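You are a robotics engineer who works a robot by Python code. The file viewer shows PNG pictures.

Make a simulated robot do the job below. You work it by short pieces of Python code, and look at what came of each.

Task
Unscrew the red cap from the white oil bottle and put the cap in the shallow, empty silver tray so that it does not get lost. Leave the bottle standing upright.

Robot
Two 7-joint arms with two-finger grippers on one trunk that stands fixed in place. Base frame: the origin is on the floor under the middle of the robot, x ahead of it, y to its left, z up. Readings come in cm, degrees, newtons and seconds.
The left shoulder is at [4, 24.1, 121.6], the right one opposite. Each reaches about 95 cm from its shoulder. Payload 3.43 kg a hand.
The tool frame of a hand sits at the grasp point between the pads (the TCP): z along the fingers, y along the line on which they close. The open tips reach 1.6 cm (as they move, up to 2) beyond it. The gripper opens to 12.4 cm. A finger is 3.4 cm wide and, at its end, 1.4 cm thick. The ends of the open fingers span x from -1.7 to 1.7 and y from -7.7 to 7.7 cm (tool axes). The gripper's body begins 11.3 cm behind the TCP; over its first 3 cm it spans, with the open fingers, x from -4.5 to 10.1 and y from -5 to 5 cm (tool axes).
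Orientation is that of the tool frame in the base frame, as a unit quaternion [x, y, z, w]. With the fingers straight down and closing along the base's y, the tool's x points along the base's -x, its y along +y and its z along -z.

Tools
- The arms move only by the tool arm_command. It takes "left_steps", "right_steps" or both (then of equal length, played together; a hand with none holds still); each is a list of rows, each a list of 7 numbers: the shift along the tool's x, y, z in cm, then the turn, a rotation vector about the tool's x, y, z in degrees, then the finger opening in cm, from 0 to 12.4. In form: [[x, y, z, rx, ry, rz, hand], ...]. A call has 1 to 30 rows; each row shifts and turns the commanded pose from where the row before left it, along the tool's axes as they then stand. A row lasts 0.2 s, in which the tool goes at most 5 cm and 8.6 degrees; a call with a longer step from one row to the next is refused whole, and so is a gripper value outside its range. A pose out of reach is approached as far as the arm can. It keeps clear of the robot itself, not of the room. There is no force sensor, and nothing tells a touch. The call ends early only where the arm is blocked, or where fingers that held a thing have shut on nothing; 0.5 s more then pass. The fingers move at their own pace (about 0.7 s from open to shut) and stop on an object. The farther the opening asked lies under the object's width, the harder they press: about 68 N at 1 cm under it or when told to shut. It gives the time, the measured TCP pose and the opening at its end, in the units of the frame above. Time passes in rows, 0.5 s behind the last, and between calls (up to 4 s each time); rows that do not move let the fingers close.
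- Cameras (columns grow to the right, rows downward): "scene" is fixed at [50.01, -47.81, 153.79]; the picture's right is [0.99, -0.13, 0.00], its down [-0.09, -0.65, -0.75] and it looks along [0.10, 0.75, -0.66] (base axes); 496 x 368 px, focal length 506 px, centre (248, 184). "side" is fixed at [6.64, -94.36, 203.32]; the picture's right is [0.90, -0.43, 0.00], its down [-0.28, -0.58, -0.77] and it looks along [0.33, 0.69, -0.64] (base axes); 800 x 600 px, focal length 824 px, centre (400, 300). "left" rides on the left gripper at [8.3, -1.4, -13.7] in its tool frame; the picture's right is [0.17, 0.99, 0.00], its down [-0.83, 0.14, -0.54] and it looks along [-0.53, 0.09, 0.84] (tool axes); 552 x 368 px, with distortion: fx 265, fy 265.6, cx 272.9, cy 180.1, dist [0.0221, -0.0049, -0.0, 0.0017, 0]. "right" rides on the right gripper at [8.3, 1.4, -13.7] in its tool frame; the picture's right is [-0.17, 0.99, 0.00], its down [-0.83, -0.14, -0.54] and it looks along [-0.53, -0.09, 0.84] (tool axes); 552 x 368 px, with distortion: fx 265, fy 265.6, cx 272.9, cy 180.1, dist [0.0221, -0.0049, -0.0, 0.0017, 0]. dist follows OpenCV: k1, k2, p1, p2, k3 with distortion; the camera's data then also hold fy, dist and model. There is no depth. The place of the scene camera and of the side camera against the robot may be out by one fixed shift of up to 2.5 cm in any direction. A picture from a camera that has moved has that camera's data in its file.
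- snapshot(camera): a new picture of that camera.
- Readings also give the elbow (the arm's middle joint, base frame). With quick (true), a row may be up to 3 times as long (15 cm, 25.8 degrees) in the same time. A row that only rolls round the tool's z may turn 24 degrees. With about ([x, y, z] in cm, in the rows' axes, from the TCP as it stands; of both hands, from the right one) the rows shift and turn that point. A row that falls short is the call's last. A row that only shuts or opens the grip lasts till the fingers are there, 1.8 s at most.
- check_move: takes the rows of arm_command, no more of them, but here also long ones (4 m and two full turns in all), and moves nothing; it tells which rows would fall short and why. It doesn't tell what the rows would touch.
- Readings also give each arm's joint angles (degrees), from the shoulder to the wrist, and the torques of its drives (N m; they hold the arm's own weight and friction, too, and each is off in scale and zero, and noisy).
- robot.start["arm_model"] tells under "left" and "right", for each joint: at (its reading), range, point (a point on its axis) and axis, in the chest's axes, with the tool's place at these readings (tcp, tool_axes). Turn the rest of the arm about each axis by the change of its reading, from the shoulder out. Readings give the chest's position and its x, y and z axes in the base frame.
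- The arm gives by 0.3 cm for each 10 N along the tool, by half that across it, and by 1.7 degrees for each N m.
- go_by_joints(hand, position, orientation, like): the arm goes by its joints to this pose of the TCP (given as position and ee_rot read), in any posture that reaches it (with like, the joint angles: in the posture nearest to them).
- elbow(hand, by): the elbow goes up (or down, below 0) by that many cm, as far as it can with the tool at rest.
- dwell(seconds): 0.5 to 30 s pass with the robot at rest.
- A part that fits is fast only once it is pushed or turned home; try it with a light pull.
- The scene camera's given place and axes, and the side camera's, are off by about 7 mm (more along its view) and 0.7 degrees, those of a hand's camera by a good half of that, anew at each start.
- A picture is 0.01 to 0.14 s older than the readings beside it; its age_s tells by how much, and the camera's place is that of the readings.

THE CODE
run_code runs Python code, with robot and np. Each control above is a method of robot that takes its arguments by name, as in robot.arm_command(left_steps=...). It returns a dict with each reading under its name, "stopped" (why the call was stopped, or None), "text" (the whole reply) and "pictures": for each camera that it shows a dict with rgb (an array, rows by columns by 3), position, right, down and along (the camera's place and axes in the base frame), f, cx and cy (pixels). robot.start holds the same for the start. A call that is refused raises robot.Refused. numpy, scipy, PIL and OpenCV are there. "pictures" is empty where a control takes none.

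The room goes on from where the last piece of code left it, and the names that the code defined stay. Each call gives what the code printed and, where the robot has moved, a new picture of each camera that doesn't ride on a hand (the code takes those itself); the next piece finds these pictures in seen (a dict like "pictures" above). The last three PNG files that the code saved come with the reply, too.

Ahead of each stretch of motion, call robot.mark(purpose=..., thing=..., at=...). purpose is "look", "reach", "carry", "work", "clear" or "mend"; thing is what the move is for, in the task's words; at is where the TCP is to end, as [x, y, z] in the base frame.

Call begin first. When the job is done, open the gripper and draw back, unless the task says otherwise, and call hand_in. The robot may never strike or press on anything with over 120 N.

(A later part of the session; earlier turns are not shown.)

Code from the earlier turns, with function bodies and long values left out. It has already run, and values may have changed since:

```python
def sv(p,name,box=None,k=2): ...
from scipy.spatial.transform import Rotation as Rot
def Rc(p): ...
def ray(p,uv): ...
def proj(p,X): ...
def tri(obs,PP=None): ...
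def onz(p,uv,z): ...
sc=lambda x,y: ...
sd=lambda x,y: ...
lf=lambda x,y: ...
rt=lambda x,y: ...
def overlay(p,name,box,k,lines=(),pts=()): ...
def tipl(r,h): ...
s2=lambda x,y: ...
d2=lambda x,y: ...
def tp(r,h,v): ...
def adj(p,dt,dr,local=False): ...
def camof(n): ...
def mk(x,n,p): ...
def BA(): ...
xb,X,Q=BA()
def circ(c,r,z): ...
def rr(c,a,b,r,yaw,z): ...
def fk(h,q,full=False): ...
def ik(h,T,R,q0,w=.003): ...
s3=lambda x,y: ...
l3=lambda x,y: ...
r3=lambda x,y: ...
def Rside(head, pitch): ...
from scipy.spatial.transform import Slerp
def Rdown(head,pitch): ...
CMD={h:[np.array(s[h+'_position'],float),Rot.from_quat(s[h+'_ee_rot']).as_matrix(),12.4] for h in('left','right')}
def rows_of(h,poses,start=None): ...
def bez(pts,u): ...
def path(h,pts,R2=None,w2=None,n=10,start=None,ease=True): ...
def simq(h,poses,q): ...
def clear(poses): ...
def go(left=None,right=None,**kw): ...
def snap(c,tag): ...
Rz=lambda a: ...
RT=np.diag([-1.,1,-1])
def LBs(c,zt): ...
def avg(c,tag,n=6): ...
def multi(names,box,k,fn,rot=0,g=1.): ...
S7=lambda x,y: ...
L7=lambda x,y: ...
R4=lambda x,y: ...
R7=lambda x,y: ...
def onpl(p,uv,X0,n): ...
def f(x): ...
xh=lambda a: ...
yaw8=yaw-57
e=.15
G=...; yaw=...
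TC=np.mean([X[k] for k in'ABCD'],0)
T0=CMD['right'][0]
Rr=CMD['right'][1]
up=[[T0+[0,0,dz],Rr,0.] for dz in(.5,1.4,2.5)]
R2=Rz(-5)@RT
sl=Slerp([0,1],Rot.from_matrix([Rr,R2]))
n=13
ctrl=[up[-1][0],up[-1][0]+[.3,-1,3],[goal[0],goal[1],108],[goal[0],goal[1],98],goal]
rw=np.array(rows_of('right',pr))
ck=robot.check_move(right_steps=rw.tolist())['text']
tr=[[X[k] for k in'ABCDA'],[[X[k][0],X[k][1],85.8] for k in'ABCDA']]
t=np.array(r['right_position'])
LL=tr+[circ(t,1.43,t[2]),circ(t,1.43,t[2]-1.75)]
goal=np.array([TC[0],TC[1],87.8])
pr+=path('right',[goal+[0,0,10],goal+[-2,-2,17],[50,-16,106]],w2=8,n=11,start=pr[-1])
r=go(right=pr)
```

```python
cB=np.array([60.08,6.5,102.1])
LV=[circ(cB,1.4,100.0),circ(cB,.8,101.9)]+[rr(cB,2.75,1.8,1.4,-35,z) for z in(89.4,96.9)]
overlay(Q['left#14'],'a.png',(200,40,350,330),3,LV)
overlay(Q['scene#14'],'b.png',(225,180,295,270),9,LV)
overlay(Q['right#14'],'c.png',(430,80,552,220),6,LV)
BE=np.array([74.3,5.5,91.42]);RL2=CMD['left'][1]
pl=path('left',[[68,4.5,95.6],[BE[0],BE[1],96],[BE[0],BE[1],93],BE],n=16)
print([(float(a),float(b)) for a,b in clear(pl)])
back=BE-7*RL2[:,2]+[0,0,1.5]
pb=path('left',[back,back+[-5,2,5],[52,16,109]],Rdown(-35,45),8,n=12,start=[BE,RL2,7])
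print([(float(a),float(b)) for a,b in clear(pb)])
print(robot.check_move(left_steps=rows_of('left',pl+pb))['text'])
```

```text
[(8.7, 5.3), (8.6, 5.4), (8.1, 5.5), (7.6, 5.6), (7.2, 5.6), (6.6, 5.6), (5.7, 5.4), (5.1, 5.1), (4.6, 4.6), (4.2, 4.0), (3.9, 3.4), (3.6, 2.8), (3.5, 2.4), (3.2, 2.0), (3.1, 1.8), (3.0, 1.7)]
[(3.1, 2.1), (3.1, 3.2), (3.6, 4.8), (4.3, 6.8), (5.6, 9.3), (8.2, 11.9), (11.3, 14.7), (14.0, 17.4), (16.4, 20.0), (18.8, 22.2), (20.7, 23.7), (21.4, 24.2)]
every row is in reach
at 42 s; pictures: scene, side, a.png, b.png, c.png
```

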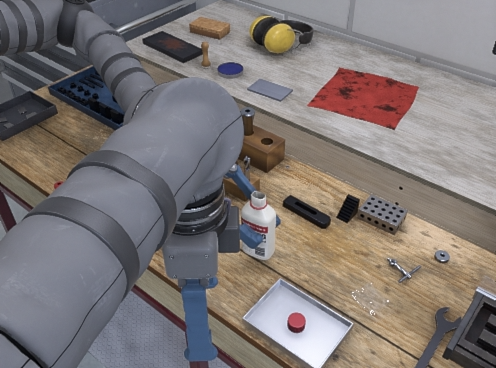

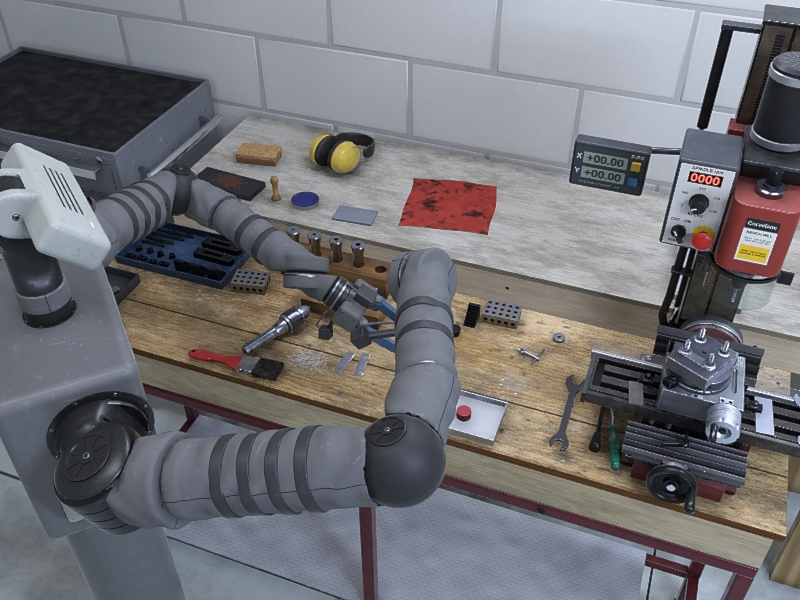

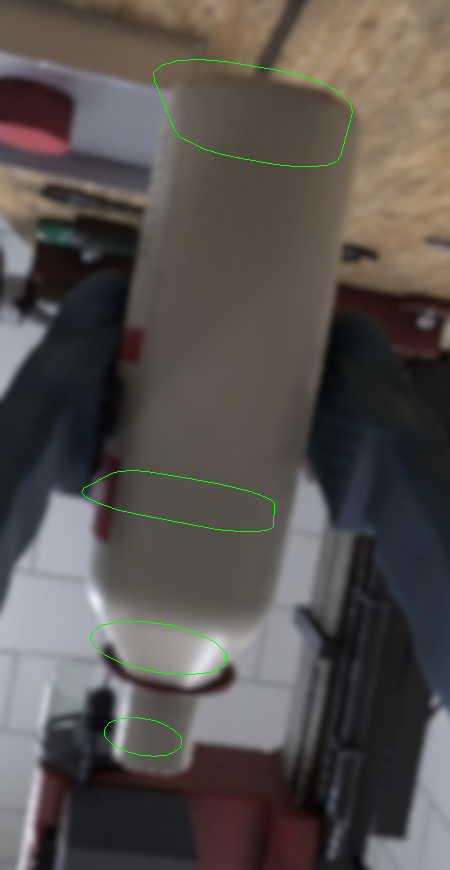

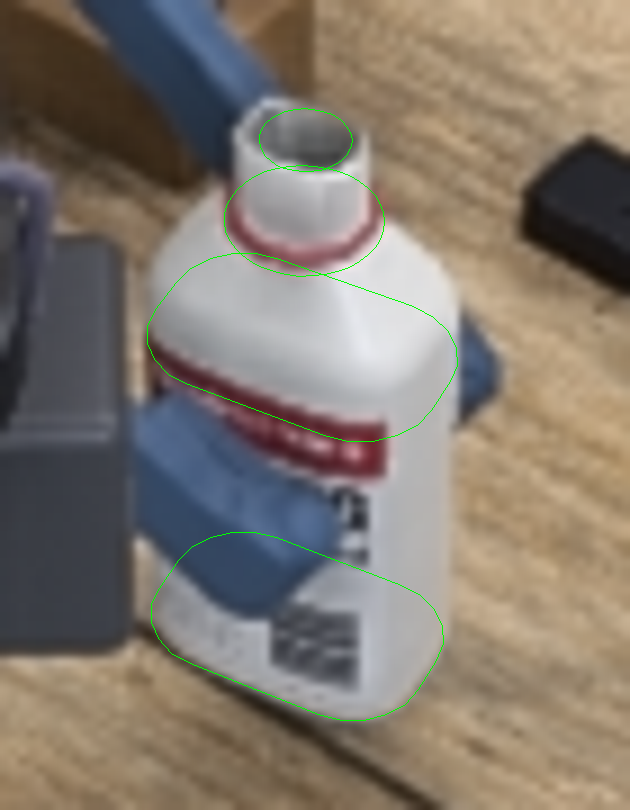

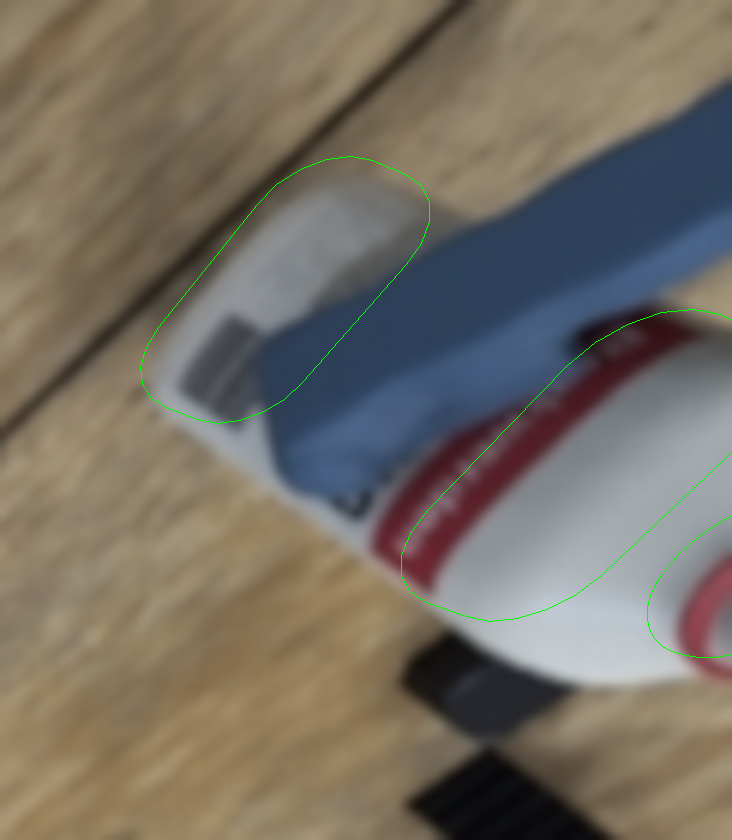

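```python
robot.mark(purpose='carry',thing='white oil bottle',at=BE.tolist())
r=go(left=pl)
avg('left','15');avg('scene','15');avg('side','15')
multi(['left#2','left#15'],(190,30,360,330),3,'a.png',180,.7)
multi(['scene#2','scene#15'],(300,185,385,280),8,'b.png')
```

```text
t 44.8 stopped None
left [74.11, 5.43, 91.4] err [-0.19 -0.07 -0.02] [-0.1  0.3 -0.2] w 3.6 
   q [84.3, 31.9, -111.3, 78.7, -122.5, 5.2, -146.9] tau [21.69, 1.32, 6.53, 1.68, 0.14, -0.27, 0.09]
right [49.92, -15.98, 106.04] err [-0.08  0.02  0.04] [-0.1  0.  -0.4] w 8.04 
   q [111.8, 38.5, -103.9, 105.2, -106.1, 103.6, -143.1] tau [29.07, -1.34, 8.68, -3.24, -0.14, -0.04, -0.08]
at 45 s; pictures: scene, side, a.png, b.png
```

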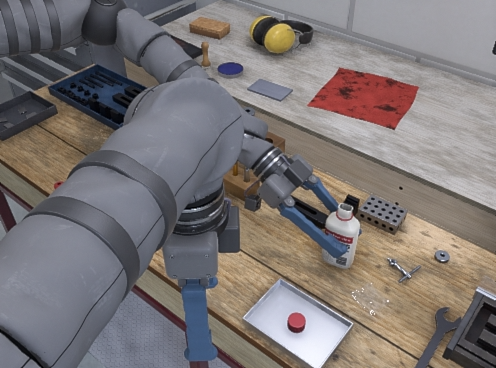

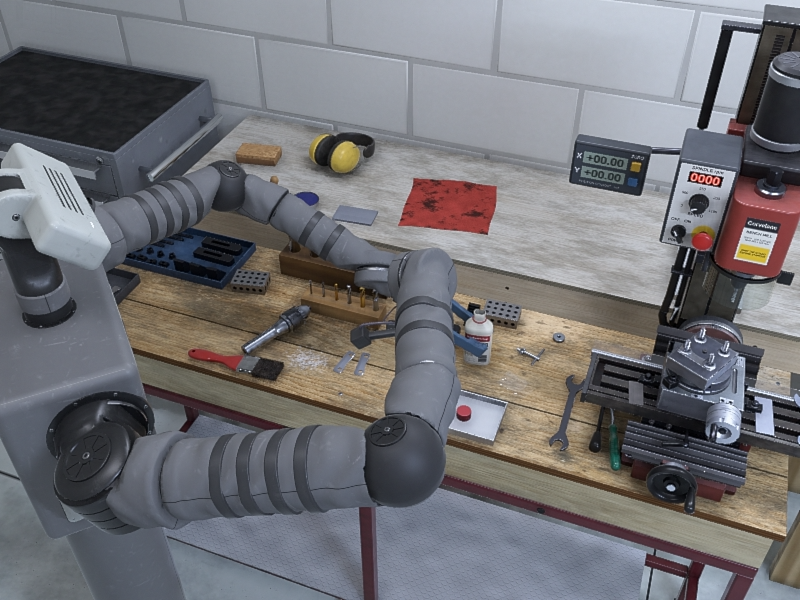

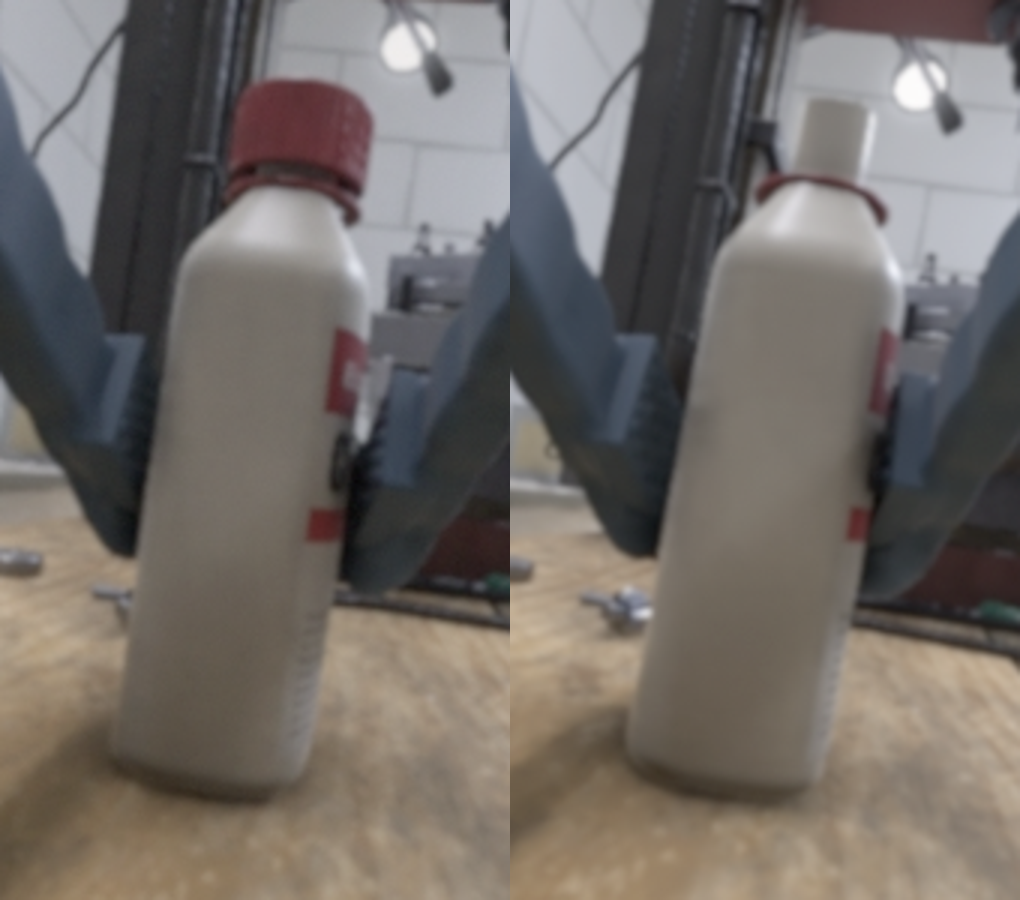

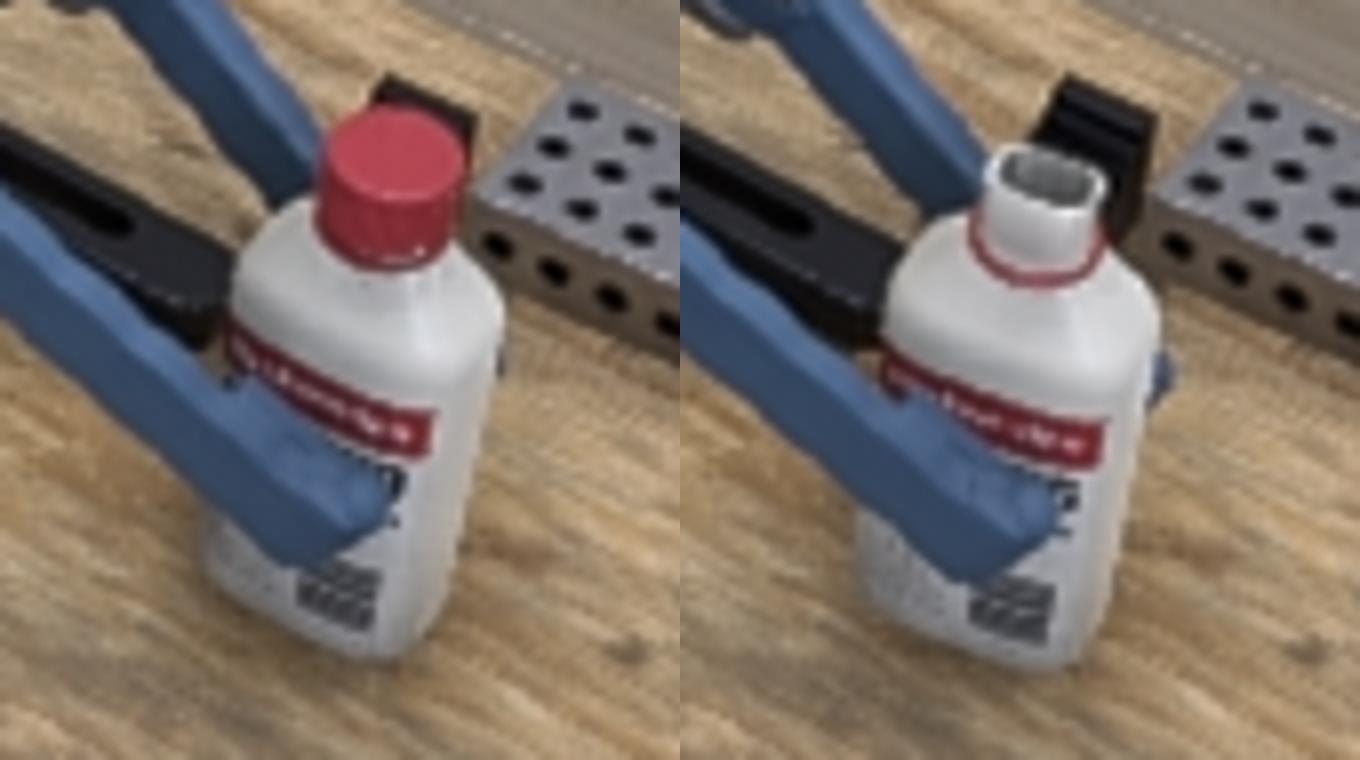

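```python
back=BE-7*RL2[:,2]+[0,0,1.0]
pb=path('left',[back,back+[-4,3,4],[54,18,107]],w2=8,n=13,start=[BE,RL2,7])
R3=Rdown(-38,38);sl=Slerp([0,1],Rot.from_matrix([RL2,R3]))
for i,p in enumerate(pb):
    t=np.clip((i-3)/9,0,1);p[1]=sl(t*t*(3-2*t)).as_matrix()
pb=[[BE,RL2,7.]]+pb
ck=robot.check_move(left_steps=rows_of('left',pb))['text'];print(ck,min(a for a,b in clear(pb)))
assert 'every row' in ck
robot.mark(purpose='clear',thing='white oil bottle',at=[54,18,107])
r=go(left=pb)
avg('left','16');avg('scene','16');avg('side','16')
multi(['scene','scene#16'],(225,150,465,368),3,'a.png')
multi(['side','side#16'],(180,220,420,410),3,'b.png')
overlay(Q['left#16'],'c.png',(0,0,552,368),2)
```

```text
every row is in reach 2.5
t 48.5 stopped None
left [53.99, 17.99, 106.94] err [-0.01 -0.01 -0.06] [0.2 0.  0.1] w 7.99 
   q [108.6, 68.3, -110.1, 130.3, -127.7, 44.0, -152.8] tau [12.67, -2.01, 7.03, 1.48, -0.15, -0.47, 0.04]
right [49.93, -15.99, 106.04] err [-0.07  0.01  0.04] [ 0.   0.  -0.4] w 8.04 
   q [111.7, 38.5, -103.9, 105.2, -106.1, 103.6, -143.1] tau [30.24, -1.67, 8.35, -3.28, -0.19, -0.08, 0.01]
at 49 s; pictures: scene, side, a.png, b.png, c.png
```

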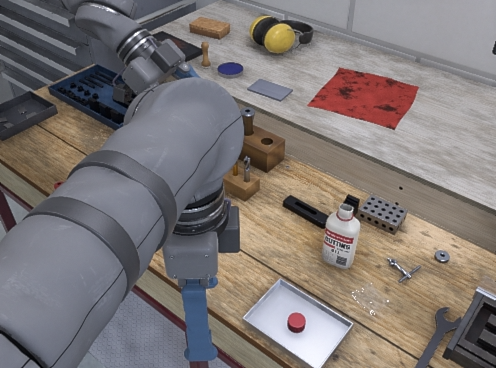

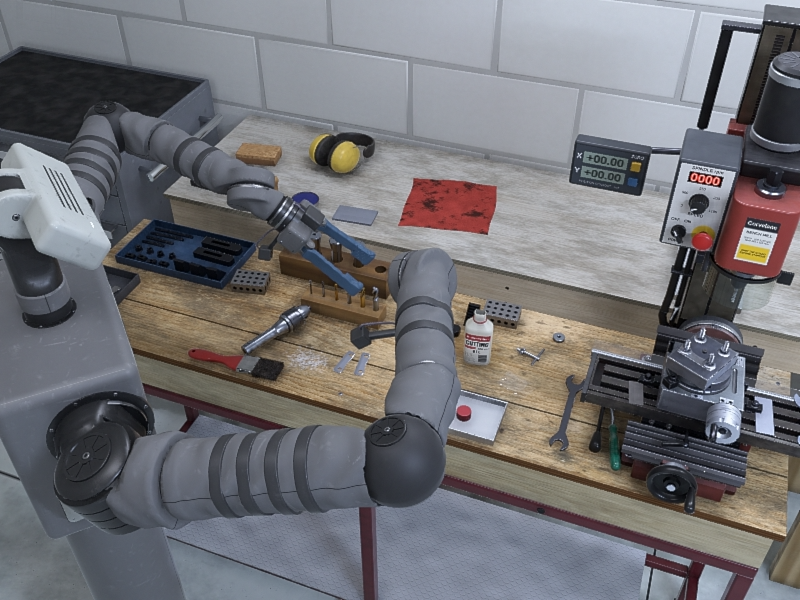

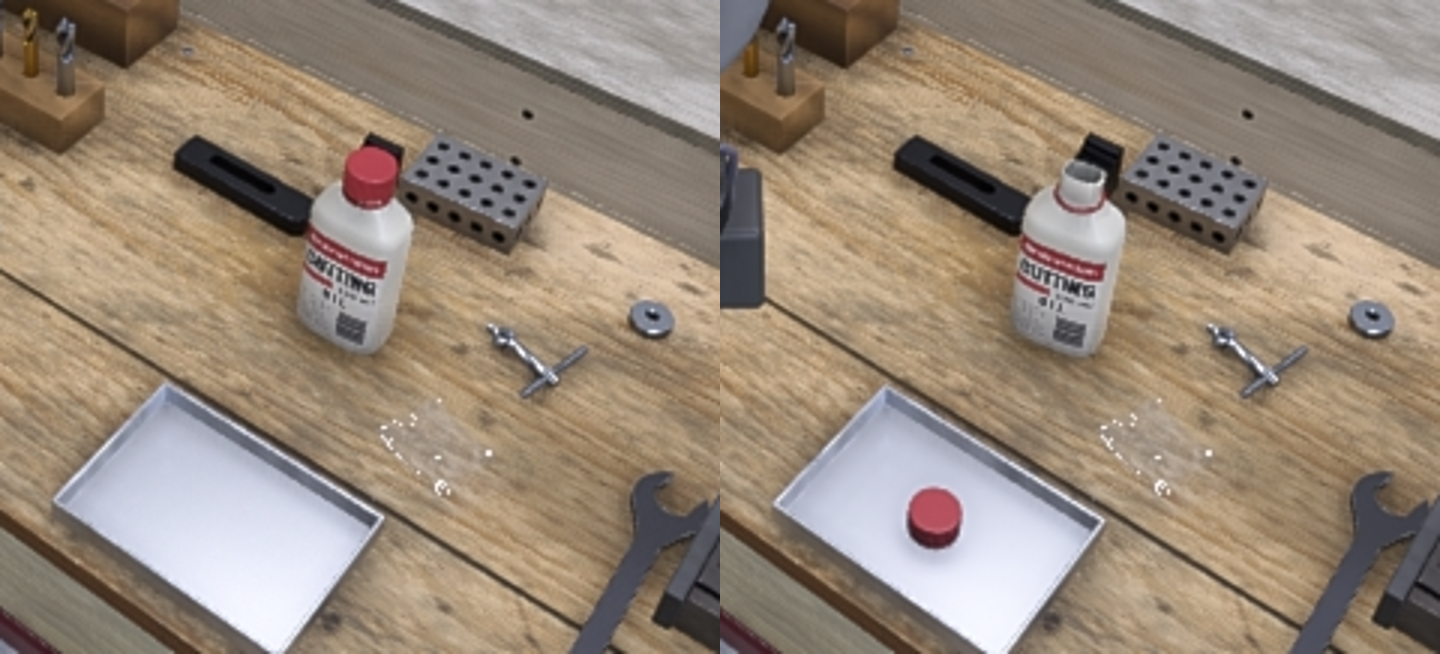

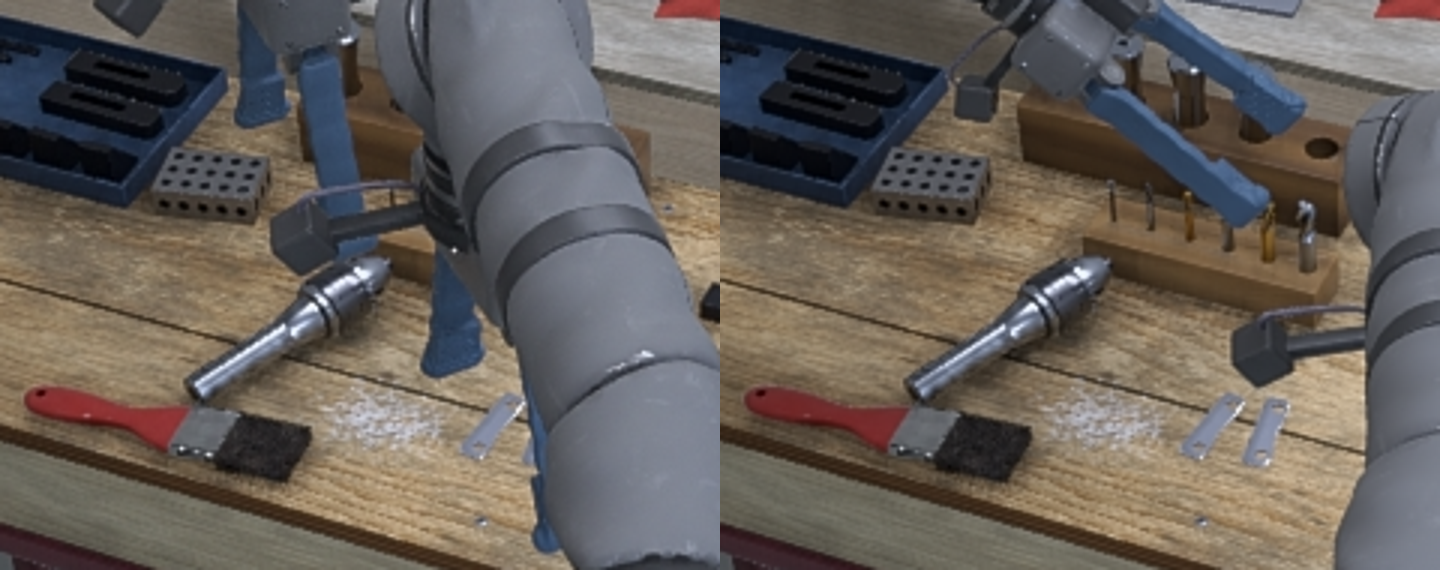

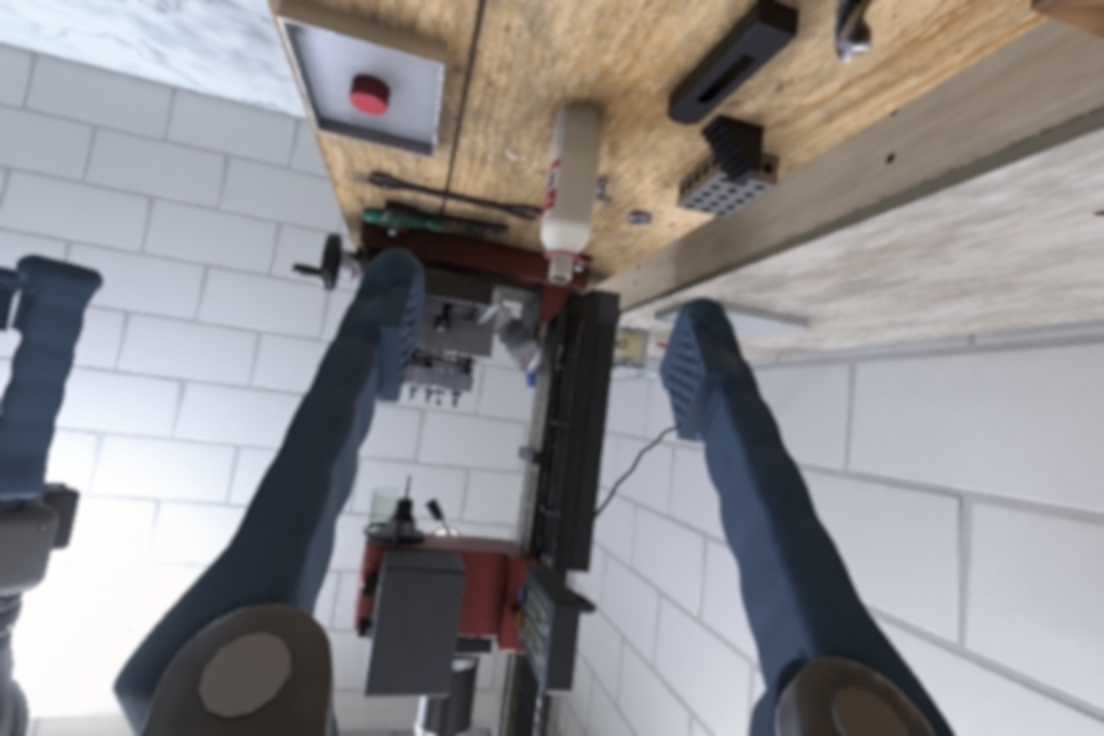

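Request:
hand_in()

```text
Handed in.
```

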